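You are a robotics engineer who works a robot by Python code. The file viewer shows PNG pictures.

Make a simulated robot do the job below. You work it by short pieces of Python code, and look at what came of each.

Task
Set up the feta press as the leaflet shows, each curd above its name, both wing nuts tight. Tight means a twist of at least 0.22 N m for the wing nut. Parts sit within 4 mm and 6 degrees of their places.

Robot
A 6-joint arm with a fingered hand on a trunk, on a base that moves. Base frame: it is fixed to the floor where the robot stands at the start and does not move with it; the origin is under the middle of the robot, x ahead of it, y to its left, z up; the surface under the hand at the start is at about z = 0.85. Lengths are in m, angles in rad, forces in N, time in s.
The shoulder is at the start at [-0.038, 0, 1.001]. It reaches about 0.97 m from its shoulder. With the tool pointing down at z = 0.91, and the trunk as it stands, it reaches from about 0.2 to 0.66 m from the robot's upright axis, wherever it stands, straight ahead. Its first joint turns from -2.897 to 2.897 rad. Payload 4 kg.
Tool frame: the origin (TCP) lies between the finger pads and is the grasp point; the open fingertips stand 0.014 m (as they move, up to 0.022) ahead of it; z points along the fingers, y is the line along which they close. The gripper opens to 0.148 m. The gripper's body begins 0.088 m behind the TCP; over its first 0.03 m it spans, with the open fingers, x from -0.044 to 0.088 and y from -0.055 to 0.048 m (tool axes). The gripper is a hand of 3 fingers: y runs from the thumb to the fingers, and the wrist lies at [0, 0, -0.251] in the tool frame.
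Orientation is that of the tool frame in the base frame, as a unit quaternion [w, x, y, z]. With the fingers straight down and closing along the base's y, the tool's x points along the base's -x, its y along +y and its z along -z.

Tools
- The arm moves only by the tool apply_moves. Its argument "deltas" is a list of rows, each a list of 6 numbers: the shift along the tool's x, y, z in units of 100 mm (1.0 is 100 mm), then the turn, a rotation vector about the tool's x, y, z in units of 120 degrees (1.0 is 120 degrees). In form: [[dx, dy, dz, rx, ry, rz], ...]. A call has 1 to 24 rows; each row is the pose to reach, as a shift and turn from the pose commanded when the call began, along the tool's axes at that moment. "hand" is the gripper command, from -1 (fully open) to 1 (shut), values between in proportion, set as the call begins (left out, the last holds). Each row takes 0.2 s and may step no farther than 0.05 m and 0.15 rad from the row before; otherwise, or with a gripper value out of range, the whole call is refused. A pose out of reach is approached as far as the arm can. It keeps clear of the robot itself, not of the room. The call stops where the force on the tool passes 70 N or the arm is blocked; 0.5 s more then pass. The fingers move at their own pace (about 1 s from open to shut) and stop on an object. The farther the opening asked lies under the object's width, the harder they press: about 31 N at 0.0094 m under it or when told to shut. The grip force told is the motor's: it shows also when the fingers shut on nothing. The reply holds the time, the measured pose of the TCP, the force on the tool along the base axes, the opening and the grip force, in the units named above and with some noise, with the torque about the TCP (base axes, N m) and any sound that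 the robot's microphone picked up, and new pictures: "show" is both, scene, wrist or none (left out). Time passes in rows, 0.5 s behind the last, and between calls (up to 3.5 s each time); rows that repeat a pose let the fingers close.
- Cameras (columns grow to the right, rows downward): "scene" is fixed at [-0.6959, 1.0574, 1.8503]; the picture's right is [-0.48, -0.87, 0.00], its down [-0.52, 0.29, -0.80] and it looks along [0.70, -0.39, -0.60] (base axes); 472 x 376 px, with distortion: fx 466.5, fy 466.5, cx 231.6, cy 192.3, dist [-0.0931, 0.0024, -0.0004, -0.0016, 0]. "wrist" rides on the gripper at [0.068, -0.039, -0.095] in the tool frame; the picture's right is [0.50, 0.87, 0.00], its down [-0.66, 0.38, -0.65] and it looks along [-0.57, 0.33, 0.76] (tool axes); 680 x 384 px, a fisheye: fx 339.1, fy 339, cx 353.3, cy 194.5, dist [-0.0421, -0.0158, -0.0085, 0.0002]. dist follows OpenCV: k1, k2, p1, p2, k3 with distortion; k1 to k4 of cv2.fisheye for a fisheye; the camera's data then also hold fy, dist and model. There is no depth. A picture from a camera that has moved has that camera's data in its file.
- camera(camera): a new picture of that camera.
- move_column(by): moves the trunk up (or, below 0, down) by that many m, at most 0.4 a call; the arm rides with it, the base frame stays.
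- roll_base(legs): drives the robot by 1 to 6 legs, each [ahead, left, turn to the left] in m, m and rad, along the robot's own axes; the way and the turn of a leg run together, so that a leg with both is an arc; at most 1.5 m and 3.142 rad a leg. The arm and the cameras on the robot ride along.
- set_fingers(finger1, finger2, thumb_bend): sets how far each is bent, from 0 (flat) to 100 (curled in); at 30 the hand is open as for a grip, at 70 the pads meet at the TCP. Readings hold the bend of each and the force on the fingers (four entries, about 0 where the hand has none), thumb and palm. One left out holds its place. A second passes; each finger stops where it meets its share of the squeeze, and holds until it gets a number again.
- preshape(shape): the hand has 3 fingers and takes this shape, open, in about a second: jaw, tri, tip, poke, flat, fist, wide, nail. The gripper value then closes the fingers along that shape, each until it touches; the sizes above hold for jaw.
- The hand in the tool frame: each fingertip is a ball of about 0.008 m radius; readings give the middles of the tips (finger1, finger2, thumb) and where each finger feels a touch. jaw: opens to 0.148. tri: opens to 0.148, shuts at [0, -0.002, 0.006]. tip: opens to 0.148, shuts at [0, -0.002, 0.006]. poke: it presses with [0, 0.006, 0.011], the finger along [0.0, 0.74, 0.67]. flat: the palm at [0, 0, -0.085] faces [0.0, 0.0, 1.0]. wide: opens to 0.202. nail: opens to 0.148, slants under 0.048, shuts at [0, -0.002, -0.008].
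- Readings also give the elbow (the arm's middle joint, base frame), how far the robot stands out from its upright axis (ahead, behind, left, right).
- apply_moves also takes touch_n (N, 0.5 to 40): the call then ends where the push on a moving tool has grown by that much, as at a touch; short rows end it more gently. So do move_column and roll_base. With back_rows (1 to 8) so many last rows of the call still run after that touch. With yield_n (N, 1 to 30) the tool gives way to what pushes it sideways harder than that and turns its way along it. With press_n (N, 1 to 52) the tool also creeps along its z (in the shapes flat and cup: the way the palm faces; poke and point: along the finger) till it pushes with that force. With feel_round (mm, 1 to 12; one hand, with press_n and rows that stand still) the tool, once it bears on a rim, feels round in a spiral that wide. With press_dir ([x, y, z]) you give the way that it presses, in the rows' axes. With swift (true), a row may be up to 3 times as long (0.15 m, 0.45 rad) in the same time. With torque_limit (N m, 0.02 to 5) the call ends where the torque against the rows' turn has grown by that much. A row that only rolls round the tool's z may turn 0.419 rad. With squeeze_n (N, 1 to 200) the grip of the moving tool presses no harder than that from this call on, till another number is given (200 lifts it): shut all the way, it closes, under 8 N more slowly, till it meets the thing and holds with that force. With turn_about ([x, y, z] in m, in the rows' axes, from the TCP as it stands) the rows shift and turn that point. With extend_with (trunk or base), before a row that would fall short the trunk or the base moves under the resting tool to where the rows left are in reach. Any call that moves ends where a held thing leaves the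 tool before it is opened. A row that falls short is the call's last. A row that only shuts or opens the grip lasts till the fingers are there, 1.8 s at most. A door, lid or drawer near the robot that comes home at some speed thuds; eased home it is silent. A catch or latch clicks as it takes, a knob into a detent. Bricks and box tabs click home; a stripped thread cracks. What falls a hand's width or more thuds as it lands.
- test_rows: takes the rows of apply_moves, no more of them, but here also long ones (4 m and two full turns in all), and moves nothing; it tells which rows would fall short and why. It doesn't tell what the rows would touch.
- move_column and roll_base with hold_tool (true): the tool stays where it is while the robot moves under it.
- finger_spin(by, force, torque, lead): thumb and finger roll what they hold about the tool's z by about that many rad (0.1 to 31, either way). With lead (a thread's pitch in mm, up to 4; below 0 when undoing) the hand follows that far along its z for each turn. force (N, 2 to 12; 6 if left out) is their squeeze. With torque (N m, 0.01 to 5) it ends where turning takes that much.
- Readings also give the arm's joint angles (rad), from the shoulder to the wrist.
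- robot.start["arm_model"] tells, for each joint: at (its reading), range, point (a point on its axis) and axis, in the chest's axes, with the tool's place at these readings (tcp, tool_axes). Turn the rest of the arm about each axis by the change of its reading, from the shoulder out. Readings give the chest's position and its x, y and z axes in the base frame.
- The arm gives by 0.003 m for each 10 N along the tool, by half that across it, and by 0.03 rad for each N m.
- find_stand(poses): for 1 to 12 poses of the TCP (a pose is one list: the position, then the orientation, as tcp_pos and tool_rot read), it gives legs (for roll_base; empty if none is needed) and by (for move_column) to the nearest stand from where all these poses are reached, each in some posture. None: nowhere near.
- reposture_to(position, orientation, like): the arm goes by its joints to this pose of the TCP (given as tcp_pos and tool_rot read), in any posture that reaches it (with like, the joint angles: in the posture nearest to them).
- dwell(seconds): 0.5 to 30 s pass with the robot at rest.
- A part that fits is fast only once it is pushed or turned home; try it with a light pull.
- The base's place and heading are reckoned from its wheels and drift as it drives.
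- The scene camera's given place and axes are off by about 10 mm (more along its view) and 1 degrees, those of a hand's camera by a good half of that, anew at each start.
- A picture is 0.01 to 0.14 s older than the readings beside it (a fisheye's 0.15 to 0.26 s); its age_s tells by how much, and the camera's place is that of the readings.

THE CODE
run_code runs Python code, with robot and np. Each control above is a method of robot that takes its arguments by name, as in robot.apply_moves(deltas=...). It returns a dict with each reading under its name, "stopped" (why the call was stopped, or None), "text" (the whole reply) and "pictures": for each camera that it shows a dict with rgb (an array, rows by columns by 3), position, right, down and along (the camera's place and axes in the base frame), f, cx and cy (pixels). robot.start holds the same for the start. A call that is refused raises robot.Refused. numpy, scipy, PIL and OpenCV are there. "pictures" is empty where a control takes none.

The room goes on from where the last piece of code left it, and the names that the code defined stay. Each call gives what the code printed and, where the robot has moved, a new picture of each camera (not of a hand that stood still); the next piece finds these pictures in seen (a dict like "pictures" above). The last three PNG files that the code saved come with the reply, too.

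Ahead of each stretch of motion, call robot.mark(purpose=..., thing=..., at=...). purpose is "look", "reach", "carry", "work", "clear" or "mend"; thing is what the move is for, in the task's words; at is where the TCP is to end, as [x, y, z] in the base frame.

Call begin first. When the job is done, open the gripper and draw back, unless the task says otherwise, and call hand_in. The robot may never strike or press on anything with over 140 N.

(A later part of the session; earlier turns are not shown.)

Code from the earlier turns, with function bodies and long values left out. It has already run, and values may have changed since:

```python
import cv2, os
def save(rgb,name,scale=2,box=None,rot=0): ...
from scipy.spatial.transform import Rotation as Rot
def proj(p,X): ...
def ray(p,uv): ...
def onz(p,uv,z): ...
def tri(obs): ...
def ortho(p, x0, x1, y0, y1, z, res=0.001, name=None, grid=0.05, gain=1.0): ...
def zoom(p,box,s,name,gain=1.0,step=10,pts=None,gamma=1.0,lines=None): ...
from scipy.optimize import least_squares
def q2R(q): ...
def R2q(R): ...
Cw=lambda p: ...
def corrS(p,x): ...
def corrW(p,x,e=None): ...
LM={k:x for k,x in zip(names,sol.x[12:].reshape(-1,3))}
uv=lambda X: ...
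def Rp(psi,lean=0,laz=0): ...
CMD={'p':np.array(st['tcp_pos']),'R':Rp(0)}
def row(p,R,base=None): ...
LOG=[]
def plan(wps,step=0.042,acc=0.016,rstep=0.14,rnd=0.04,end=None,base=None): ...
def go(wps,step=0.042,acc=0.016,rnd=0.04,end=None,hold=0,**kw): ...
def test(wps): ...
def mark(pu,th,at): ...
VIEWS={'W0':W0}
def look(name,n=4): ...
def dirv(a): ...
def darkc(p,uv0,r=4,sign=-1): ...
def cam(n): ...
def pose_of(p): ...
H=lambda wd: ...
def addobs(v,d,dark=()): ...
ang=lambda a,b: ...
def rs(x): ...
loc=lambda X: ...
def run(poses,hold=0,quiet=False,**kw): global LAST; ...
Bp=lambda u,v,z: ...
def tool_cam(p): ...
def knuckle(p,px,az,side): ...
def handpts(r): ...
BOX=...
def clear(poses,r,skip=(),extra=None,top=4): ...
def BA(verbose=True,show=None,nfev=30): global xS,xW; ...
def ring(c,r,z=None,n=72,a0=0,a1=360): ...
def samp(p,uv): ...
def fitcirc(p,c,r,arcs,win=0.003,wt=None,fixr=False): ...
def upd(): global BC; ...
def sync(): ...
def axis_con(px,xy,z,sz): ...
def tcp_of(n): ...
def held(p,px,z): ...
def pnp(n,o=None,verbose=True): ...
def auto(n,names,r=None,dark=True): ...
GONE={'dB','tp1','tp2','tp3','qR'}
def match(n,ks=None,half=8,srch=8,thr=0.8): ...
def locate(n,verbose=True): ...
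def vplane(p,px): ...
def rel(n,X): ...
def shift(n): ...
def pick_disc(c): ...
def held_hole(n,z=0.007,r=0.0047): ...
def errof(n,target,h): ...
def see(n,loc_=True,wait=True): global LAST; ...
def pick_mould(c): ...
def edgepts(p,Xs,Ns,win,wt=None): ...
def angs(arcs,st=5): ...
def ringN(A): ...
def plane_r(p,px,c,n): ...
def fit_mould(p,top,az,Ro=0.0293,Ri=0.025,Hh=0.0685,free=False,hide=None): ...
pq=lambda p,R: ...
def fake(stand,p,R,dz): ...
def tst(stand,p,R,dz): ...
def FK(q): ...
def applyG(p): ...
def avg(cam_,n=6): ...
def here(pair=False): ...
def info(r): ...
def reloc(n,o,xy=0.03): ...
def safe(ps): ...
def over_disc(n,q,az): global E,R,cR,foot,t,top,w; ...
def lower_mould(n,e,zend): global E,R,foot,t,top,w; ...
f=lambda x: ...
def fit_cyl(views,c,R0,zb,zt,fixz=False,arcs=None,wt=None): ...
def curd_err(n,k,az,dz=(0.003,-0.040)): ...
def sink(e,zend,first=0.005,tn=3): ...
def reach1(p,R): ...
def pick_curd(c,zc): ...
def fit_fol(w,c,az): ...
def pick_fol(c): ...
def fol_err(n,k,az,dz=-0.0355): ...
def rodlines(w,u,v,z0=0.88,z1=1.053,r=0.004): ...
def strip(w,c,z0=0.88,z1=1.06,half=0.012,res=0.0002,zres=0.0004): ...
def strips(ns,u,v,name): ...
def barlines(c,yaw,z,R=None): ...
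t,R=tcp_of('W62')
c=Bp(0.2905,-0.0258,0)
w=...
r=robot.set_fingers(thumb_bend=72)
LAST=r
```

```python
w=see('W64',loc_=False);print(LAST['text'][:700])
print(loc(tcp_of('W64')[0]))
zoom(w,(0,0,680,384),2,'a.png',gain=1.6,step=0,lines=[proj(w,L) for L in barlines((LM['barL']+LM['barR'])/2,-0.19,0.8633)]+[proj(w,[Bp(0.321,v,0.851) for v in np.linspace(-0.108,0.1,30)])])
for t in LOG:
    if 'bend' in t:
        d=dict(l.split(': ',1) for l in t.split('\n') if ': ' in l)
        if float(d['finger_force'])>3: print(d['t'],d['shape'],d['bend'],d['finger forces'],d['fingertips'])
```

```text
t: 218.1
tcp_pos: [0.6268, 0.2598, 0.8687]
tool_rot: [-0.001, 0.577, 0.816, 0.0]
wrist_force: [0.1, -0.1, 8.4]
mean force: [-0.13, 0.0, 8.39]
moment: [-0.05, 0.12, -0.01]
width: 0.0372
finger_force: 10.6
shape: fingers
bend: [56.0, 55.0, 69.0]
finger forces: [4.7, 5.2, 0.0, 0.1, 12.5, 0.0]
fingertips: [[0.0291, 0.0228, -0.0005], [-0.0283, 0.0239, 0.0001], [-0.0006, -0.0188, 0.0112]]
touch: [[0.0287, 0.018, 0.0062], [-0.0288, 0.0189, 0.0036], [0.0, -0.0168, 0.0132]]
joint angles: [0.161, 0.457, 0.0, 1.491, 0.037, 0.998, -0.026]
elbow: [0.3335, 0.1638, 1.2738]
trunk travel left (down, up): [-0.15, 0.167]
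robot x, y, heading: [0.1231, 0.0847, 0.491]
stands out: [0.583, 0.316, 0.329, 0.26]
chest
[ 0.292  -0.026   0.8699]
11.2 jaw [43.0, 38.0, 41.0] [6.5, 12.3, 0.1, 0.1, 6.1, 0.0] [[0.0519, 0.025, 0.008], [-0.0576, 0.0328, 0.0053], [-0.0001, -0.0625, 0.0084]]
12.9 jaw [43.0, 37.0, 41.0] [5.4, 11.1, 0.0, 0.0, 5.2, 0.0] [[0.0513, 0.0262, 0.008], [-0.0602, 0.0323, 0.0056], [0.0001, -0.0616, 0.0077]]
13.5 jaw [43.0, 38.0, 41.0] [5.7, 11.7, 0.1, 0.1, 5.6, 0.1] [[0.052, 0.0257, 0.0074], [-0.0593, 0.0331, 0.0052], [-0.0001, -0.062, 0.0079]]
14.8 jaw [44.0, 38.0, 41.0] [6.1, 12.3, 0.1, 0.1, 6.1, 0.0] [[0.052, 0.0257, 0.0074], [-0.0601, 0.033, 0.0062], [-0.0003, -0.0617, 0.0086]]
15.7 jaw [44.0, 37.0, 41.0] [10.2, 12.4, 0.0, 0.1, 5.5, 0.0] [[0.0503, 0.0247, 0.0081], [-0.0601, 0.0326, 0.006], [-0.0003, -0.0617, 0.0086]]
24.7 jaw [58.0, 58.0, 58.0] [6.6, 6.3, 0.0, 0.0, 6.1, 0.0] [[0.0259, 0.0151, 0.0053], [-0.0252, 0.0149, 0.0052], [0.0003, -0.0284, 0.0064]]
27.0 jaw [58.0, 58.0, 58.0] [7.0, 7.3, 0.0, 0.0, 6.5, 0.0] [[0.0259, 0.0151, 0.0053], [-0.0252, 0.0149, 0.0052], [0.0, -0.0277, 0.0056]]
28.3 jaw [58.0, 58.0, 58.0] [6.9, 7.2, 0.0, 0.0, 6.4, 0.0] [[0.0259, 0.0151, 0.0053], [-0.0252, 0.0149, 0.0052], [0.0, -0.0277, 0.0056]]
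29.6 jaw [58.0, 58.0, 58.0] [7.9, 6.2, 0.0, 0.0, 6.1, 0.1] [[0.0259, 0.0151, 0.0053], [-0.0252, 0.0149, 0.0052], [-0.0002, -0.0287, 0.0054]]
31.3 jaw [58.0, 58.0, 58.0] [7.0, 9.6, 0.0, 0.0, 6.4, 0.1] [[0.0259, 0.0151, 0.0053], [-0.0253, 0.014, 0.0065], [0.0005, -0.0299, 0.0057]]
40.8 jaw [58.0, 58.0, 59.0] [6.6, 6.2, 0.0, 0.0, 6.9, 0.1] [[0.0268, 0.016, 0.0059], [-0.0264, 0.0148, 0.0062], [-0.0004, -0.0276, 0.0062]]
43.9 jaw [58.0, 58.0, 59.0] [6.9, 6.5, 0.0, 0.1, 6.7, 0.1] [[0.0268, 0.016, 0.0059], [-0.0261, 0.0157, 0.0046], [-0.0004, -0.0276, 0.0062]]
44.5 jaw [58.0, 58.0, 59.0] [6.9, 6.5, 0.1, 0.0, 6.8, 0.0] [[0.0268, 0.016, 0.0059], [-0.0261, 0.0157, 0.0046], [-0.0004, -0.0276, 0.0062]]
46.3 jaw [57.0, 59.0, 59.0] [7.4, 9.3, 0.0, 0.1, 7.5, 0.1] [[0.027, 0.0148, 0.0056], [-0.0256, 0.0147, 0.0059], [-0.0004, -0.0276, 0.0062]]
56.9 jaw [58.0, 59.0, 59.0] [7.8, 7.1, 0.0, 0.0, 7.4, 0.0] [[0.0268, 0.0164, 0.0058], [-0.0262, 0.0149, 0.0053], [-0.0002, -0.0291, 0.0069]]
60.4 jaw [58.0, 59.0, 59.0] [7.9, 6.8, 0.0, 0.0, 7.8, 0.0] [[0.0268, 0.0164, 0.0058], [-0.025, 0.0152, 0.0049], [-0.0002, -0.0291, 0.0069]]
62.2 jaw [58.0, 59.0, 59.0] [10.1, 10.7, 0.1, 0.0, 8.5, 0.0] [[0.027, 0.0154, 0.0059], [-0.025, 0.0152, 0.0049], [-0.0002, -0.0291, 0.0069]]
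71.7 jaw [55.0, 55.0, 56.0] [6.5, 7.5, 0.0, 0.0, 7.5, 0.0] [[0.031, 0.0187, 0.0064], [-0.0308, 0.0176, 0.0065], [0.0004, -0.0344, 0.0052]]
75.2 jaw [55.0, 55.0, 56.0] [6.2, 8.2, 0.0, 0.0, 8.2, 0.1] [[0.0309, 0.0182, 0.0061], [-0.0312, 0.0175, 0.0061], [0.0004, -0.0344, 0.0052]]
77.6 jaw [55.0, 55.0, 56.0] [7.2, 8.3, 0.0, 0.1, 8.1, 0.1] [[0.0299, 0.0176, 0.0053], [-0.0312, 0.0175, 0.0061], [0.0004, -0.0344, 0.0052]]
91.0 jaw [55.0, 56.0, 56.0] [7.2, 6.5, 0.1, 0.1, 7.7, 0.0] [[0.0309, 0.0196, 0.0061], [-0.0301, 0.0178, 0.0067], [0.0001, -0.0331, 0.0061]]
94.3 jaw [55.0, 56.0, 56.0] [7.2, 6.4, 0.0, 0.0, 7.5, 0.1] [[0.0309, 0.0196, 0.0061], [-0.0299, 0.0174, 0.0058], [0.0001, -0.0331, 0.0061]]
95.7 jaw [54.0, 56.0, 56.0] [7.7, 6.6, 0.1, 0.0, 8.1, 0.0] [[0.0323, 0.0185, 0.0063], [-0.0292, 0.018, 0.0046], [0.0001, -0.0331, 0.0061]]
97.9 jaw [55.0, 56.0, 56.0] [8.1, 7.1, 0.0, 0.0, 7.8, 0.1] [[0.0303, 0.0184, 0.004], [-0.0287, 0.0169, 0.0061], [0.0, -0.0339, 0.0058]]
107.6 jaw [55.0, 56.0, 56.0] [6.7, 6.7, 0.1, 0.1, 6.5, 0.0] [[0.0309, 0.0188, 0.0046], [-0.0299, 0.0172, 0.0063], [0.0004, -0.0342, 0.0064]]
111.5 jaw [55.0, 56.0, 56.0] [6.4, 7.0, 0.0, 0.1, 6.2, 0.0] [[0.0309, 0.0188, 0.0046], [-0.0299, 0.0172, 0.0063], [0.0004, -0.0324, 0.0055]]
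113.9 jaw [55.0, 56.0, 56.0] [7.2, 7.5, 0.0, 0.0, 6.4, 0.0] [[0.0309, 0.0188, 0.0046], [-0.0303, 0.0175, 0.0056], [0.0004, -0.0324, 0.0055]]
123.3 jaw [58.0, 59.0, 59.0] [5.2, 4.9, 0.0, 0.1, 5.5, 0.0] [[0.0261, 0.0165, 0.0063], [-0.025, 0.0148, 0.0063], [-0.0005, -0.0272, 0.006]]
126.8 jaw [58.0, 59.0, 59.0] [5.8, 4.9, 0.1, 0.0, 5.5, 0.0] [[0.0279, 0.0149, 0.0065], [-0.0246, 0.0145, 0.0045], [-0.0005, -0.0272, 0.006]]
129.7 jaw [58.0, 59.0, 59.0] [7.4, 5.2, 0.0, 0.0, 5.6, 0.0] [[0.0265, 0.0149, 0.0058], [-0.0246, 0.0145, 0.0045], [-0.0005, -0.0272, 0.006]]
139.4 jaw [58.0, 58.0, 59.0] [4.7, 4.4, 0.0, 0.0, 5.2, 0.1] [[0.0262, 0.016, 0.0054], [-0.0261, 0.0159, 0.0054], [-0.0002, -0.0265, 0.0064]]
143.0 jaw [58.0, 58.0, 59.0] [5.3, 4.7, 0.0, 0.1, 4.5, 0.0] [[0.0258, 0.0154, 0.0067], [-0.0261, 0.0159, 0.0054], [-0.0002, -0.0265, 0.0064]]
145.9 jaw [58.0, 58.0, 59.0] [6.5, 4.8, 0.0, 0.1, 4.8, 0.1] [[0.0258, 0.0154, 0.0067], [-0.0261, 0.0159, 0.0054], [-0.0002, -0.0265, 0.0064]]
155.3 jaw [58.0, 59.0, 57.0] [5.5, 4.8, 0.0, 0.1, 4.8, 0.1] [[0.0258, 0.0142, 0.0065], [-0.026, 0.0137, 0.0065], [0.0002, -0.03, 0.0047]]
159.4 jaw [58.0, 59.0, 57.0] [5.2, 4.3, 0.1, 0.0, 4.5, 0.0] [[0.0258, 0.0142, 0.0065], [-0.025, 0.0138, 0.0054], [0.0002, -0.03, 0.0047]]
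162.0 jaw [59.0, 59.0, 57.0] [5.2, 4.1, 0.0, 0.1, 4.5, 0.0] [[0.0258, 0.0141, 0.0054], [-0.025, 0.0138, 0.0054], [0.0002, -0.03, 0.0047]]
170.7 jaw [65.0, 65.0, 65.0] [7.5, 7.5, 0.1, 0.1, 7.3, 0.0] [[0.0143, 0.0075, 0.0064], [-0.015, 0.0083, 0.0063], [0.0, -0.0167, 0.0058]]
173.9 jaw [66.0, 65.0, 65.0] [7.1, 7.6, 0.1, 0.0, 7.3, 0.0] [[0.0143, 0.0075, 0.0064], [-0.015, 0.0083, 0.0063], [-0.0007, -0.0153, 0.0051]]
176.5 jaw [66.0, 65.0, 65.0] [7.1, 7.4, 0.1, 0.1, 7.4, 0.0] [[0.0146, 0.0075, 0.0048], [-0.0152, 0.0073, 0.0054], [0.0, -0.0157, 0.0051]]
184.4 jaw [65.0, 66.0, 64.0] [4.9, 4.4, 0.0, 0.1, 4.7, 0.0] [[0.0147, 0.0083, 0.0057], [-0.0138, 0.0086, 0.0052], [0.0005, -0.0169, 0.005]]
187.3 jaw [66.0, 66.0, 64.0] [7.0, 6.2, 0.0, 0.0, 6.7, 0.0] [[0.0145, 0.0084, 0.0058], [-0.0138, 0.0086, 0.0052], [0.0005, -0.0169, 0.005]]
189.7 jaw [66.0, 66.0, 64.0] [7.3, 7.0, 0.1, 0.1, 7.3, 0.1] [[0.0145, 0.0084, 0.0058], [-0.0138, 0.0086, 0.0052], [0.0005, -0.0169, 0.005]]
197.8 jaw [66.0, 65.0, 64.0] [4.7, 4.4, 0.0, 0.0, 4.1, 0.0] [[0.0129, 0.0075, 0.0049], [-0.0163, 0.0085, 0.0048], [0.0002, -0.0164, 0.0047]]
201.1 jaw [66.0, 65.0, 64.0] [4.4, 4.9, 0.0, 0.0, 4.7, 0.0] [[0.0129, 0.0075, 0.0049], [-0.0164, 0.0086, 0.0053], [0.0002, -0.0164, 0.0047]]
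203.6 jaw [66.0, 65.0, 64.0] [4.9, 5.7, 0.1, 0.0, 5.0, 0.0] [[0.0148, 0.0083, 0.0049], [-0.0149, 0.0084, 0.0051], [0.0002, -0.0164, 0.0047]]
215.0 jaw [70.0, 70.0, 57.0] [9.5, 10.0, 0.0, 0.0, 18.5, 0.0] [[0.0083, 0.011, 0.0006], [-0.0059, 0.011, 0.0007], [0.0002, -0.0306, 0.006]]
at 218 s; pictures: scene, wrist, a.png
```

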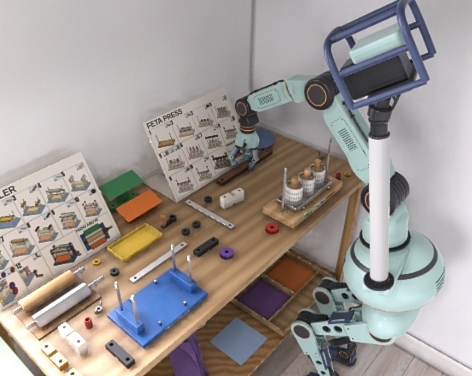

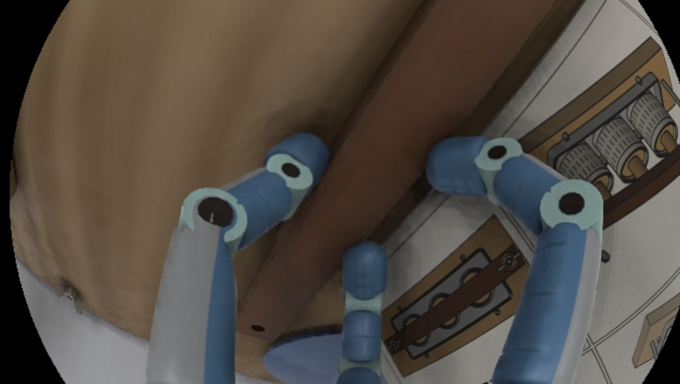

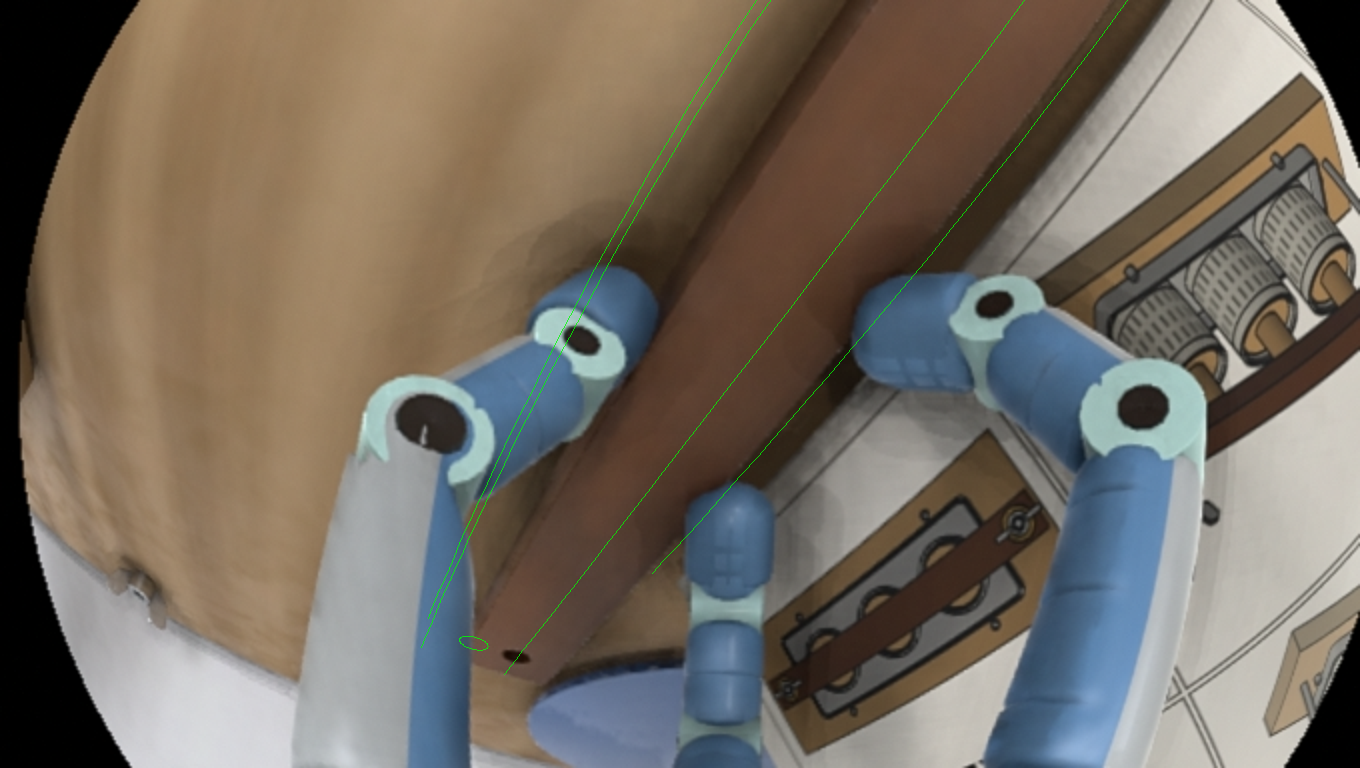

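```python
p0=CMD['p'].copy();U_=dirv(20.12)
p1=p0+[0,0,0.0075]-0.030*U_
mark('mend','bar',p1)
r=go([(p0+[0,0,0.007]-0.002*U_,None),(p1,None)],step=0.012,acc=0.006,rnd=0.003)
w=see('W65',loc_=False);print(LAST['text'][:560])
t,R=tcp_of('W65');print(loc(t))
zoom(w,(0,0,680,384),2,'a.png',gain=1.6,step=0,lines=[proj(w,L) for L in barlines(t+0.0035*U_,-0.19,t[2]-0.004)])
```

```text
t 219.2 stop: None | tcp [0.5955, 0.248, 0.8721] d_mm [ 1.  -2.6 -0.7] drot [ 0.0016 -0.0011 -0.0005] F [-0.3, 0.2, -0.8] M [-0.02, -0.03, -0.01] w 0.0375 gf 8.8 [4.1, 4.4, 0.0, 0.0, 8.1, 0.0]
    ['touch: [[0.0296, 0.0175, 0.0076], [-0.029, 0.0194, 0.0072], [0.0, -0.0148, 0.01]]']
t: 219.7
tcp_pos: [0.5981, 0.2497, 0.8722]
tool_rot: [-0.001, 0.577, 0.817, 0.0]
wrist_force: [0.1, -0.3, -0.8]
mean force: [-0.14, 0.19, -0.96]
moment: [-0.05, -0.04, -0.01]
width: 0.0375
finger_force: 8.8
shape: fingers
bend: [56.0, 55.0, 69.0]
finger forces: [4.2, 4.3, 0.0, 0.1, 8.0, 0.1]
fingertips: [[0.0298, 0.0221, -0.0017], [-0.0285, 0.0234, 0.0005], [-0.0006, -0.0188, 0.0112]]
touch: [[0.0307, 0.0172, 0.0072], [-0.0296, 0.0189, 0.0071], [0.0002, -0.0143, 0.0111]]
joint angles: [0.162, 0.377, 0.0, 1.625, 0.038, 0.946, -0.031]
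elbow: [0.3104, 0.153
[ 0.2601 -0.0264  0.8736]
at 220 s; pictures: scene, wrist, a.png
```

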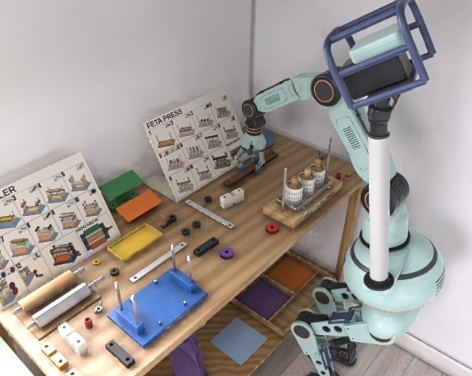

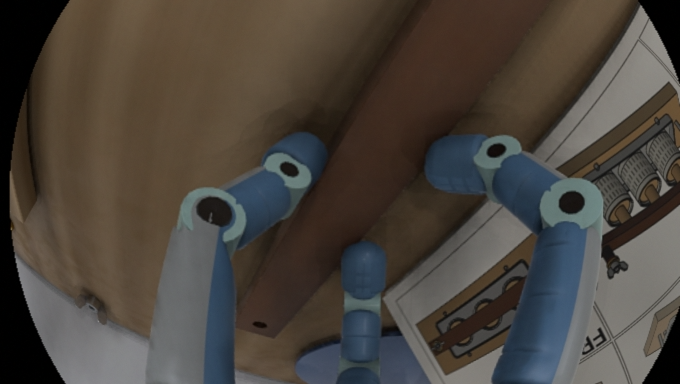

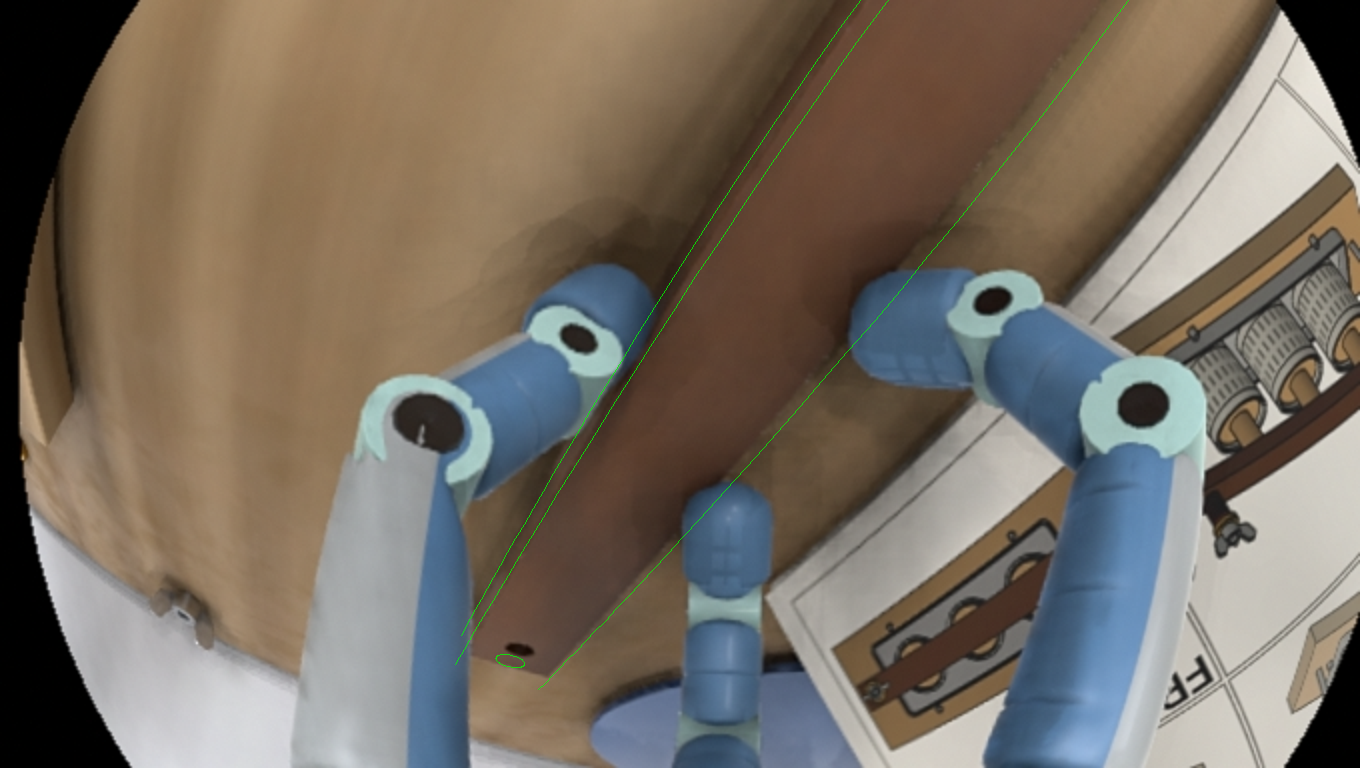

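```python
print('hole',loc(onz(w,[(259.7,324.7)],0.8645)),'back edge',loc(onz(w,[(547,2),(480,93),(400,186),(274,338)],0.8645)))
mark('mend','bar',np.r_[CMD['p'][:2],0.866])
r=run([(CMD['p']+[0,0,-0.001],CMD['R'])],hold=2,hand=H(0.10))
print(r['fingertips'],r['shape'])
w=see('W66',loc_=False,wait=False);t,R=tcp_of('W66');print(loc(t))
def fit_bar(w,c,yaw,z,smin=-0.15,smax=0.09,skip=(),hole=True,show=True):
    x=np.array([c[0],c[1],yaw])
    for win in (0.006,0.002):
        a=dirv(110.12+x[2]);b=dirv(20.12+x[2]);c=np.r_[x[:2],z]
        ss=np.array([s for s in np.arange(smin,smax,0.004) if not any(s0<s<s1 for s0,s1 in skip)])
        X=c+ss[:,None]*a+0.016*b;q=proj(w,X);ok=(q[:,1]>3)&(q[:,1]<380)
        E=onz(w,edgepts(w,X[ok],[b]*ok.sum(),win,wt=[-1,2,0]),z)
        h=fitcirc(w,c-0.1377*a,0.005,[(0,360)],win=max(win*0.6,0.002),wt=[1,1,1],fixr=True)[0]
        def f(y):
            a=dirv(110.12+y[2]);b=dirv(20.12+y[2]);c=np.r_[y[:2],z]
            return np.r_[((E-c)@b-0.016)/0.0004,(h-c+0.1377*a)[:2]/0.0002]
        s=least_squares(f,x,loss='soft_l1',x_scale=[0.001,0.001,0.2]);x=s.x
    print('bar',loc(np.r_[x[:2],z]),'yaw',x[2],'res',np.median(np.abs(s.fun)),s.fun[-2:])
    if show: zoom(w,(0,0,680,384),2,'a.png',gain=1.6,step=0,pts=proj(w,E),lines=[proj(w,L) for L in barlines(x[:2],x[2],z)])
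    return np.r_[x[:2],z],x[2]
hh=darkc(w,(260,325),8) if False else None
cb,yb=fit_bar(w,t+0.004*U_,0.3,0.8633)
```

```text
hole [[ 0.266  -0.1637  0.8645]] back edge [[ 0.2784  0.0734  0.8645]
 [ 0.2792  0.0301  0.8645]
 [ 0.2778 -0.0182  0.8645]
 [ 0.2816 -0.1791  0.8645]]
t 220.7 stop: None | tcp [0.5951, 0.2476, 0.8719] d_mm [ 0.6 -3.   0.1] drot [ 0.0028  0.0005 -0.0005] F [-0.5, 0.5, 0.1] M [0.0, 0.0, 0.01] w 0.1098 gf 0.1 [0.0, 0.1, 0.0, 0.0, 0.0, 0.1]
    ['mean force: [0.36, -0.35, -0.17]']
[[0.0588, 0.0355, 0.0056], [-0.0628, 0.038, 0.0053], [0.0002, -0.0537, 0.0068]] jaw
[ 0.2606 -0.0272  0.8728]
bar [ 0.2654 -0.0282  0.8633] yaw 0.2880389665563605 res 0.6900612527750791 [2.2493 0.3615]
at 221 s; pictures: scene, wrist, a.png
```

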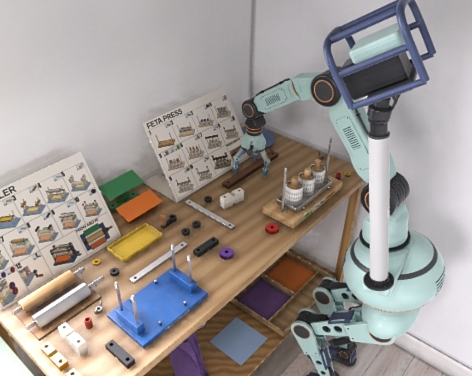

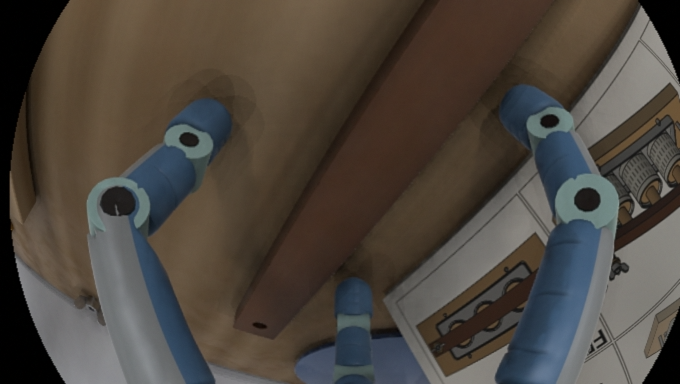

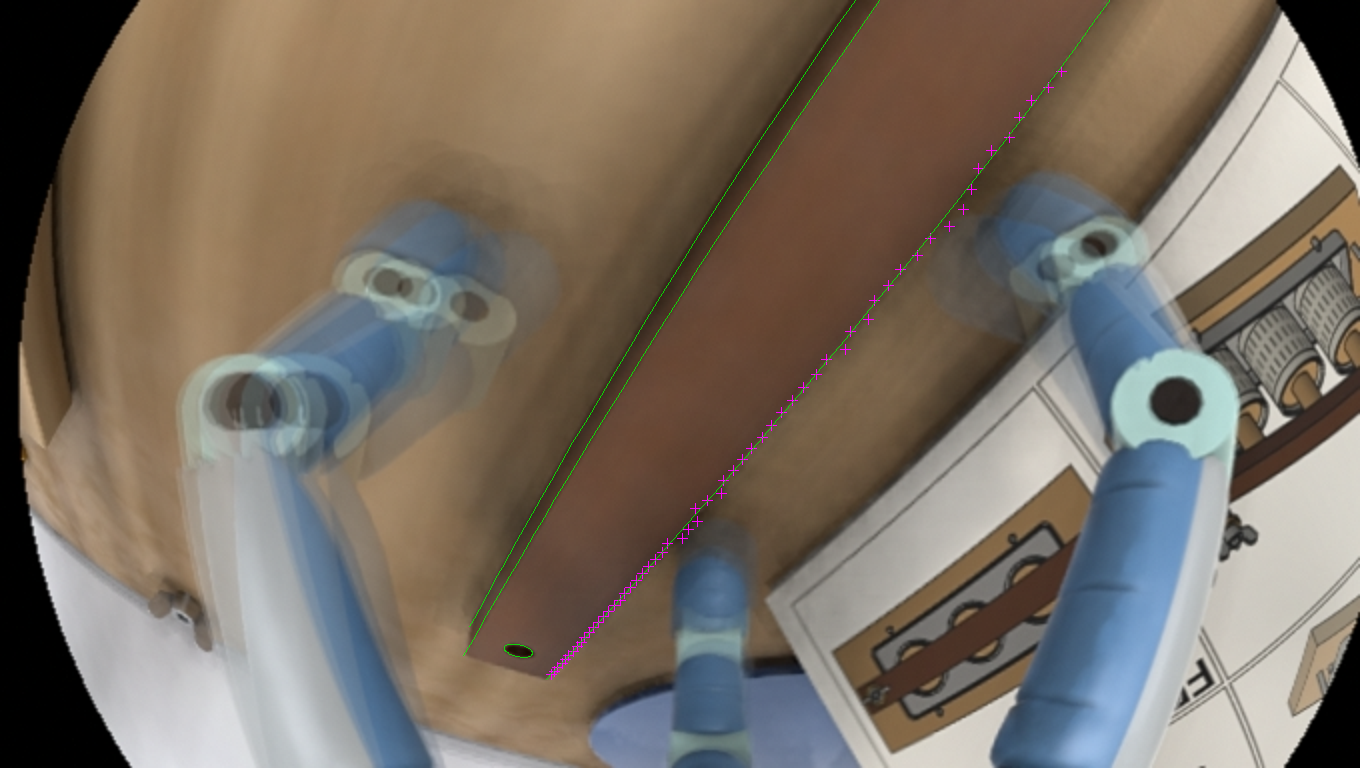

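```python
p1=CMD['p']+0.005*U_;
r=go([([p1[0],p1[1],0.869],None),([p1[0],p1[1],0.860],None)],step=0.004,acc=0.004,end=0.002,rnd=0.001,touch_n=2.5)
print(CMD['p'])
r=run([(CMD['p']+[0,0,0.0003],CMD['R'])],hold=6,hand=1,squeeze_n=9)
print(r['fingertips'],r['bend'])
w=see('W67',loc_=False,wait=False);t,R=tcp_of('W67');print(loc(t))
zoom(w,(0,0,680,384),2,'a.png',gain=1.6,step=0)
```

```text
t 222.9 stop: stopped in row 5: the force on the tool changed by as much as was asked; the commanded pose now lies on the row's line, as far along as the tool got | tcp [0.6005, 0.2496, 0.8646] d_mm [ 1.3 -2.8 -1.6] drot [ 0.0044 -0.0006 -0.0005] F [-0.2, 0.9, 0.1] M [0.01, 0.0, 0.0] w 0.1024 gf 0.1 [0.2, 0.3, 0.0, 0.0, 0.0, 0.0]
[0.5992 0.2524 0.8662]
t 227.2 stop: None | tcp [0.6017, 0.2477, 0.8664] d_mm [ 2.5 -4.7 -0.1] drot [-0.0034 -0.0049 -0.0005] F [1.0, -0.8, 3.3] M [-0.03, -0.09, 0.03] w 0.0366 gf 9.3 [0.0, 6.3, 0.1, 0.0, 2.8, 0.0]
    ['mean force: [1.27, -1.14, 3.62]', 'touch: [-, [-0.0142, 0.0045, 0.0126], [0.0002, -0.0288, 0.0075]]']
[[0.0255, 0.0141, 0.0062], [-0.0129, 0.0103, 0.0081], [-0.0007, -0.0345, 0.007]] [59.0, 65.0, 56.0]
[ 0.2651 -0.0291  0.8675]
at 227 s; pictures: scene, wrist, a.png
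```

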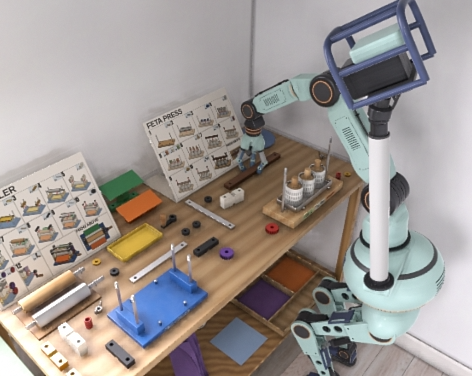

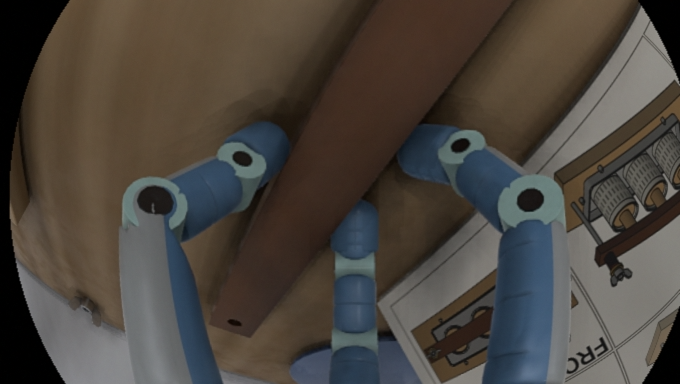

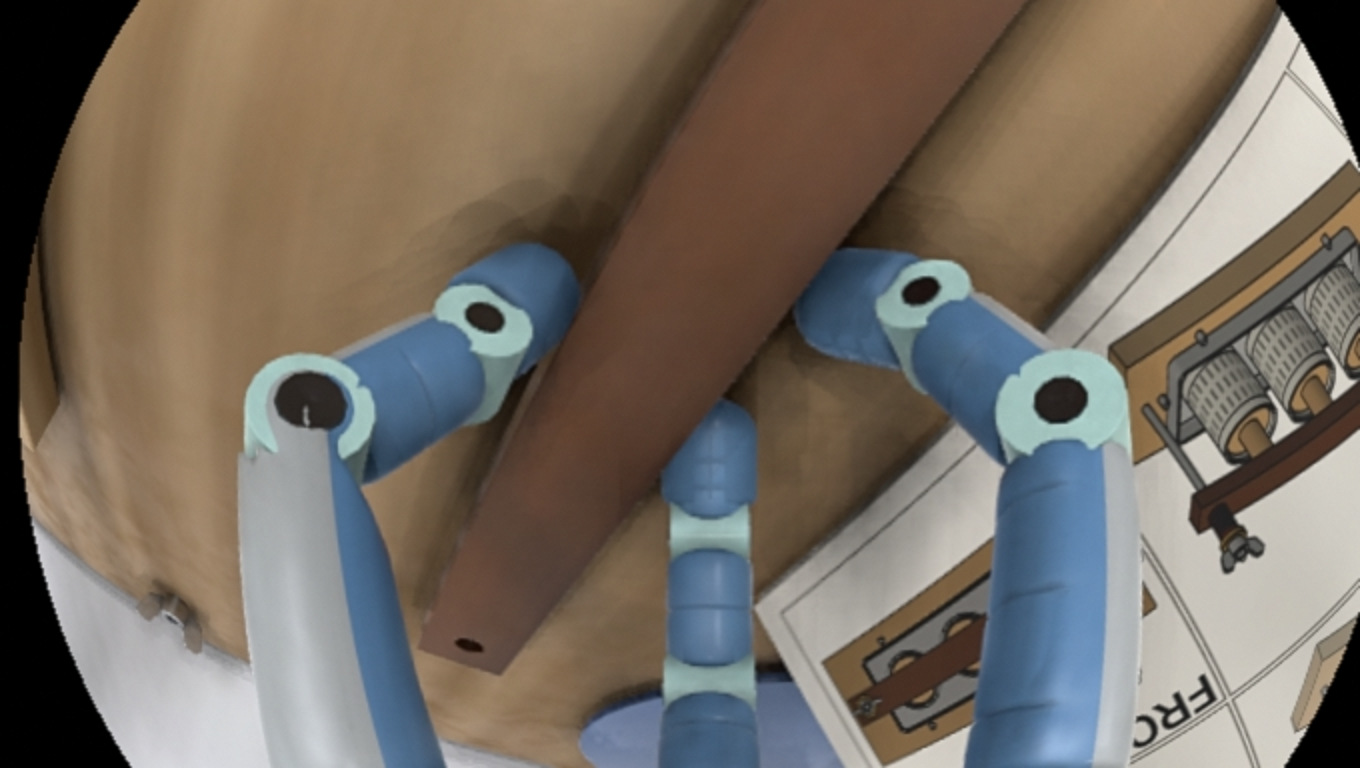

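```python
r=run([(CMD['p']+[0,0,0.0015],CMD['R'])],hold=3)
print(r['fingertips'],r['bend'])
```

```text
t 228.4 stop: None | tcp [0.6002, 0.2488, 0.8656] d_mm [ 1.  -3.6 -2.4] drot [ 0.0011  0.0016 -0.0005] F [0.4, 0.3, -0.8] M [0.02, 0.0, 0.01] w 0.0359 gf 8.8 [1.5, 7.3, 0.1, 0.1, 8.9, 0.0]
    ['mean force: [-0.03, -0.08, -1.15]', 'touch: [[0.0137, 0.003, 0.0025], [-0.004, 0.0036, 0.004], [0.0002, -0.0286, 0.0061]]']
[[0.0141, 0.01, 0.002], [-0.0048, 0.01, 0.0043], [0.0001, -0.0334, 0.0057]] [67.0, 70.0, 56.0]
at 228 s; pictures: scene, wrist
```

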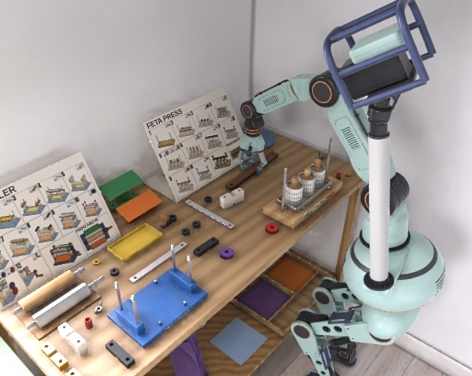

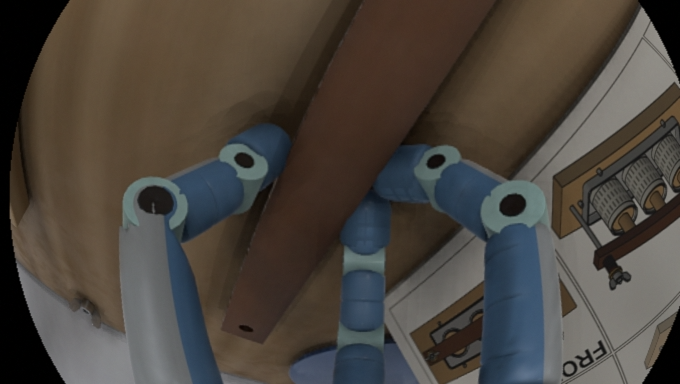

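```python
w=see('W68',loc_=False,wait=False)
HL=0.1377;BL_=0.1557;BW=0.016
def barT(x):  # pose of bar's top-face centre in tool frame
    return np.array(x[:3]),Rot.from_rotvec(x[3:6]).as_matrix()
def fit_bar6(n,x0,prior=None,show='a.png',wins=(0.006,0.003,0.0015),mask=None):
    p=tool_cam(VIEWS[n]);x=np.array(x0,float);rgb=p['rgb'].astype(float)
    blue=(rgb[...,2]>rgb[...,0]*1.15+3).astype(np.uint8);blue=cv2.dilate(blue,np.ones((9,9),np.uint8))
    for win in wins:
        c,R=barT(x);E=[]
        ss=np.arange(-0.15,0.09,0.002)
        for side in (1,-1):
            X=c+np.outer(ss,R[:,0])+side*BW*R[:,1];q=proj(p,X)
            ok=np.array([(3<b<380) and not blue[int(b),int(a)] for a,b in q])
            e=edgepts(p,X[ok],[R[:,1]*side]*ok.sum(),win,wt=None if side<0 else [-1,2,0]);E.append((side,ray(p,e),e))
        ys=np.arange(-0.012,0.0121,0.002);X=c-BL_*R[:,0]+np.outer(ys,R[:,1])
        ee=edgepts(p,X,[-R[:,0]]*len(ys),win*2);re=ray(p,ee)
        hq=darkc(p,proj(p,c-HL*R[:,0])[0],9);hr=ray(p,hq)[0]
        def hit(r,c,R): 
            t=((c-p['position'])@R[:,2])/(r@R[:,2]);return (p['position']+r*t[...,None]-c)@R,t
        def f(y):
            c,R=barT(y);out=[]
            for side,r,_ in E:
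                Y,t=hit(r,c,R);out.append((Y[:,1]-side*BW)/(t/339*0.6))
            Y,t=hit(re,c,R);out.append((Y[:,0]+BL_)/(t/339*2.3*0.6))
            out.append((proj(p,c-HL*R[:,0])[0]-hq)/0.12)
            if prior is not None: out.append((y-prior[0])/prior[1])
            return np.concatenate(out)
        s=least_squares(f,x,loss='soft_l1',x_scale=[.001]*3+[.01]*3);x=s.x
    print(n,'pos mm',(x[:3]*1e3).round(2),'rot deg',np.degrees(x[3:]).round(2),'res',np.median(np.abs(s.fun)).round(2),'sd',(np.sqrt(np.diag(np.linalg.inv(s.jac.T@s.jac)))*[1e3,1e3,1e3,57,57,57]).round(2))
    if show:
        c,R=barT(x);s_=np.linspace(-BL_,BL_,60)
        L=[c+np.outer(s_,R[:,0])+sd*BW*R[:,1]+dz*R[:,2] for sd,dz in ((1,0),(-1,0),(-1,0.013))]+[c-HL*R[:,0]+ring([0,0,0],0.005)@R.T]
        zoom(p,(180,0,560,384),3,show,gain=1.6,step=0,lines=[proj(p,l) for l in L],pts=None)
    return x
def x_from(n,cb,yb):
    t,R=tcp_of(n);Rb=Rp(-69.88+yb);return np.r_[R.T@(cb-t),Rot.from_matrix(R.T@Rb).as_rotvec()]
for n in ('W60','W62'):
    x0=x_from(n,(LM['barL']+LM['barR'])/2,-0.19);print('truth',(x0[:3]*1e3).round(2),np.degrees(x0[3:]).round(2))
    fit_bar6(n,x0,prior=(x0,np.array([1,1,1,0.01,1,1])),show=None,wins=(0.002,0.0015))
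x0=np.array([0,-0.0115,0.003,0,0,0])
x67=fit_bar6('W67',x0,prior=(x0,np.array([1,1,1,0.01,1,1])),show='b.png',wins=(0.003,0.0015))
x0=np.array([0,-0.012,0.001,0,0,-0.03])
x68=fit_bar6('W68',x0,prior=(x0,np.array([1,1,1,0.05,1,1])),wins=(0.003,0.0015))
```

```text
truth [ 0.25  7.93 43.57] [ 0.03  0.16 -0.05]
W60 pos mm [-4.83  7.63 40.69] rot deg [-0.11  2.62 -0.7 ] res 0.88 sd [1.35 0.19 0.59 0.56 0.21 0.08]
truth [-0.54 -8.76 19.9 ] [-0.05 -0.1  -0.15]
W62 pos mm [  3.17 -10.24  12.97] rot deg [-0.47  1.85 -0.36] res 1.58 sd [1.33 0.1  0.42 0.63 0.18 0.06]
W67 pos mm [  4.64 -12.69  -0.53] rot deg [-0.18  1.44 -0.07] res 1.36 sd [1.2  0.09 0.34 0.51 0.15 0.06]
W68 pos mm [ -0.19 -12.32  -1.87] rot deg [-2.9   2.24 -3.71] res 0.76 sd [1.34 0.14 0.44 1.08 0.12 0.04]
at 228 s; pictures: b.png, a.png
```

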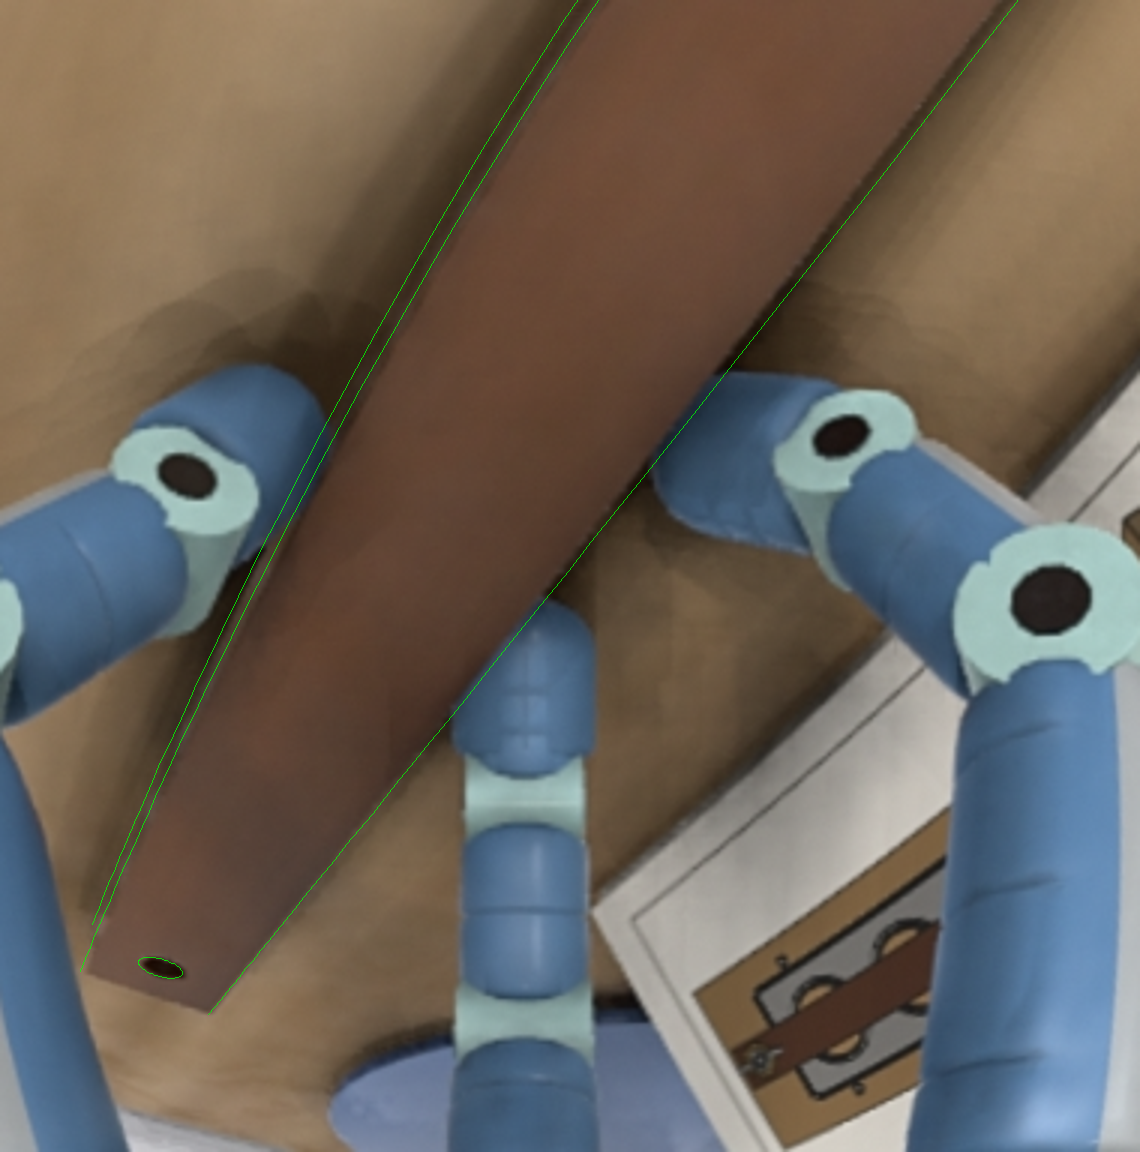

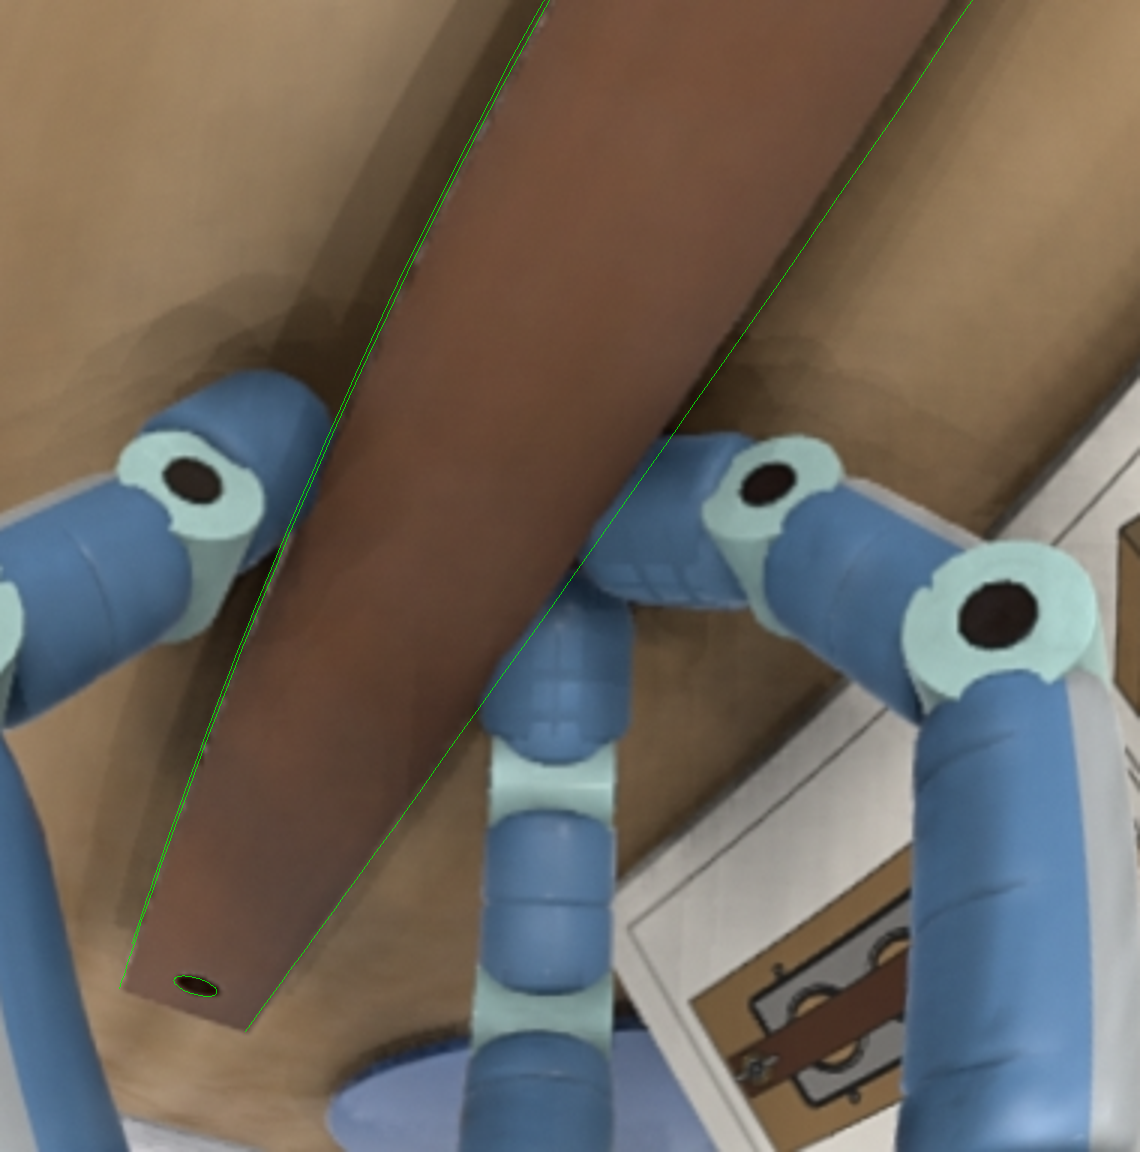

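```python
BOX.pop('bar');GONE|={'barL','barR'}
p0=CMD['p'].copy()
tgt=Bp(0.0122,0.0005,1.079)
ps=plan([(p0+[0,0,0.06],None),(Bp(0.12,-0.005,1.084),Rp(-73.2)),(Bp(0.04,0,1.084),None),(tgt,None)],step=0.032,acc=0.008,rnd=0.05)
ex=np.array([[x,y,0.008,0.008] for x in np.linspace(-0.15,0.15,25) for y in (-0.02,-0.004)])
c=clear(ps[2:],0.03,extra=ex,top=5)
if c>0.004 and safe(ps):
    mark('carry','bar',np.r_[tgt[:2],0.996])
    r=run(ps);print(r['fingertips'],r['bend'])
    w=see('W69');print(loc(tcp_of('W69')[0]))
    zoom(w,(0,0,680,384),2,'a.png',gain=1.3,step=0,lines=rodlines(w,0.0001,-0.1375))
```

```text
13 rows [('rodL', (0.009, 12)), ('rodR', (0.009, 12)), ('leaf0', (0.037, 0)), ('wb', (0.043, 0)), ('leaf1', (0.049, 0))]
t 231.9 stop: None | tcp [0.3539, 0.1864, 1.0772] d_mm [ 1.6 -3.4 -1.8] drot [0.0056 0.0008 0.0026] F [-0.1, -0.3, -0.8] M [0.0, -0.01, 0.01] w 0.0367 gf 9.1 [1.7, 8.6, 0.1, 0.1, 10.4, 0.0]
    ['touch: [[0.0143, 0.002, 0.0026], [-0.0068, 0.0027, 0.004], [0.0003, -0.029, 0.0056]]']
[[0.0141, 0.0089, 0.0022], [-0.0052, 0.0079, 0.0045], [-0.0003, -0.0341, 0.0056]] [67.0, 70.0, 56.0]
pnp [ 0.      0.0008 -0.0004 -0.0001 -0.0007 -0.001 ] sd [0.0006 0.0007 0.0006] {'wbR': (-0.1, -0.0), 'nutR': (-0.1, 0.2), 'pFR': (0.6, -0.3)}
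[0.0125 0.0006 1.0771]
at 232 s; pictures: scene, wrist, a.png
```

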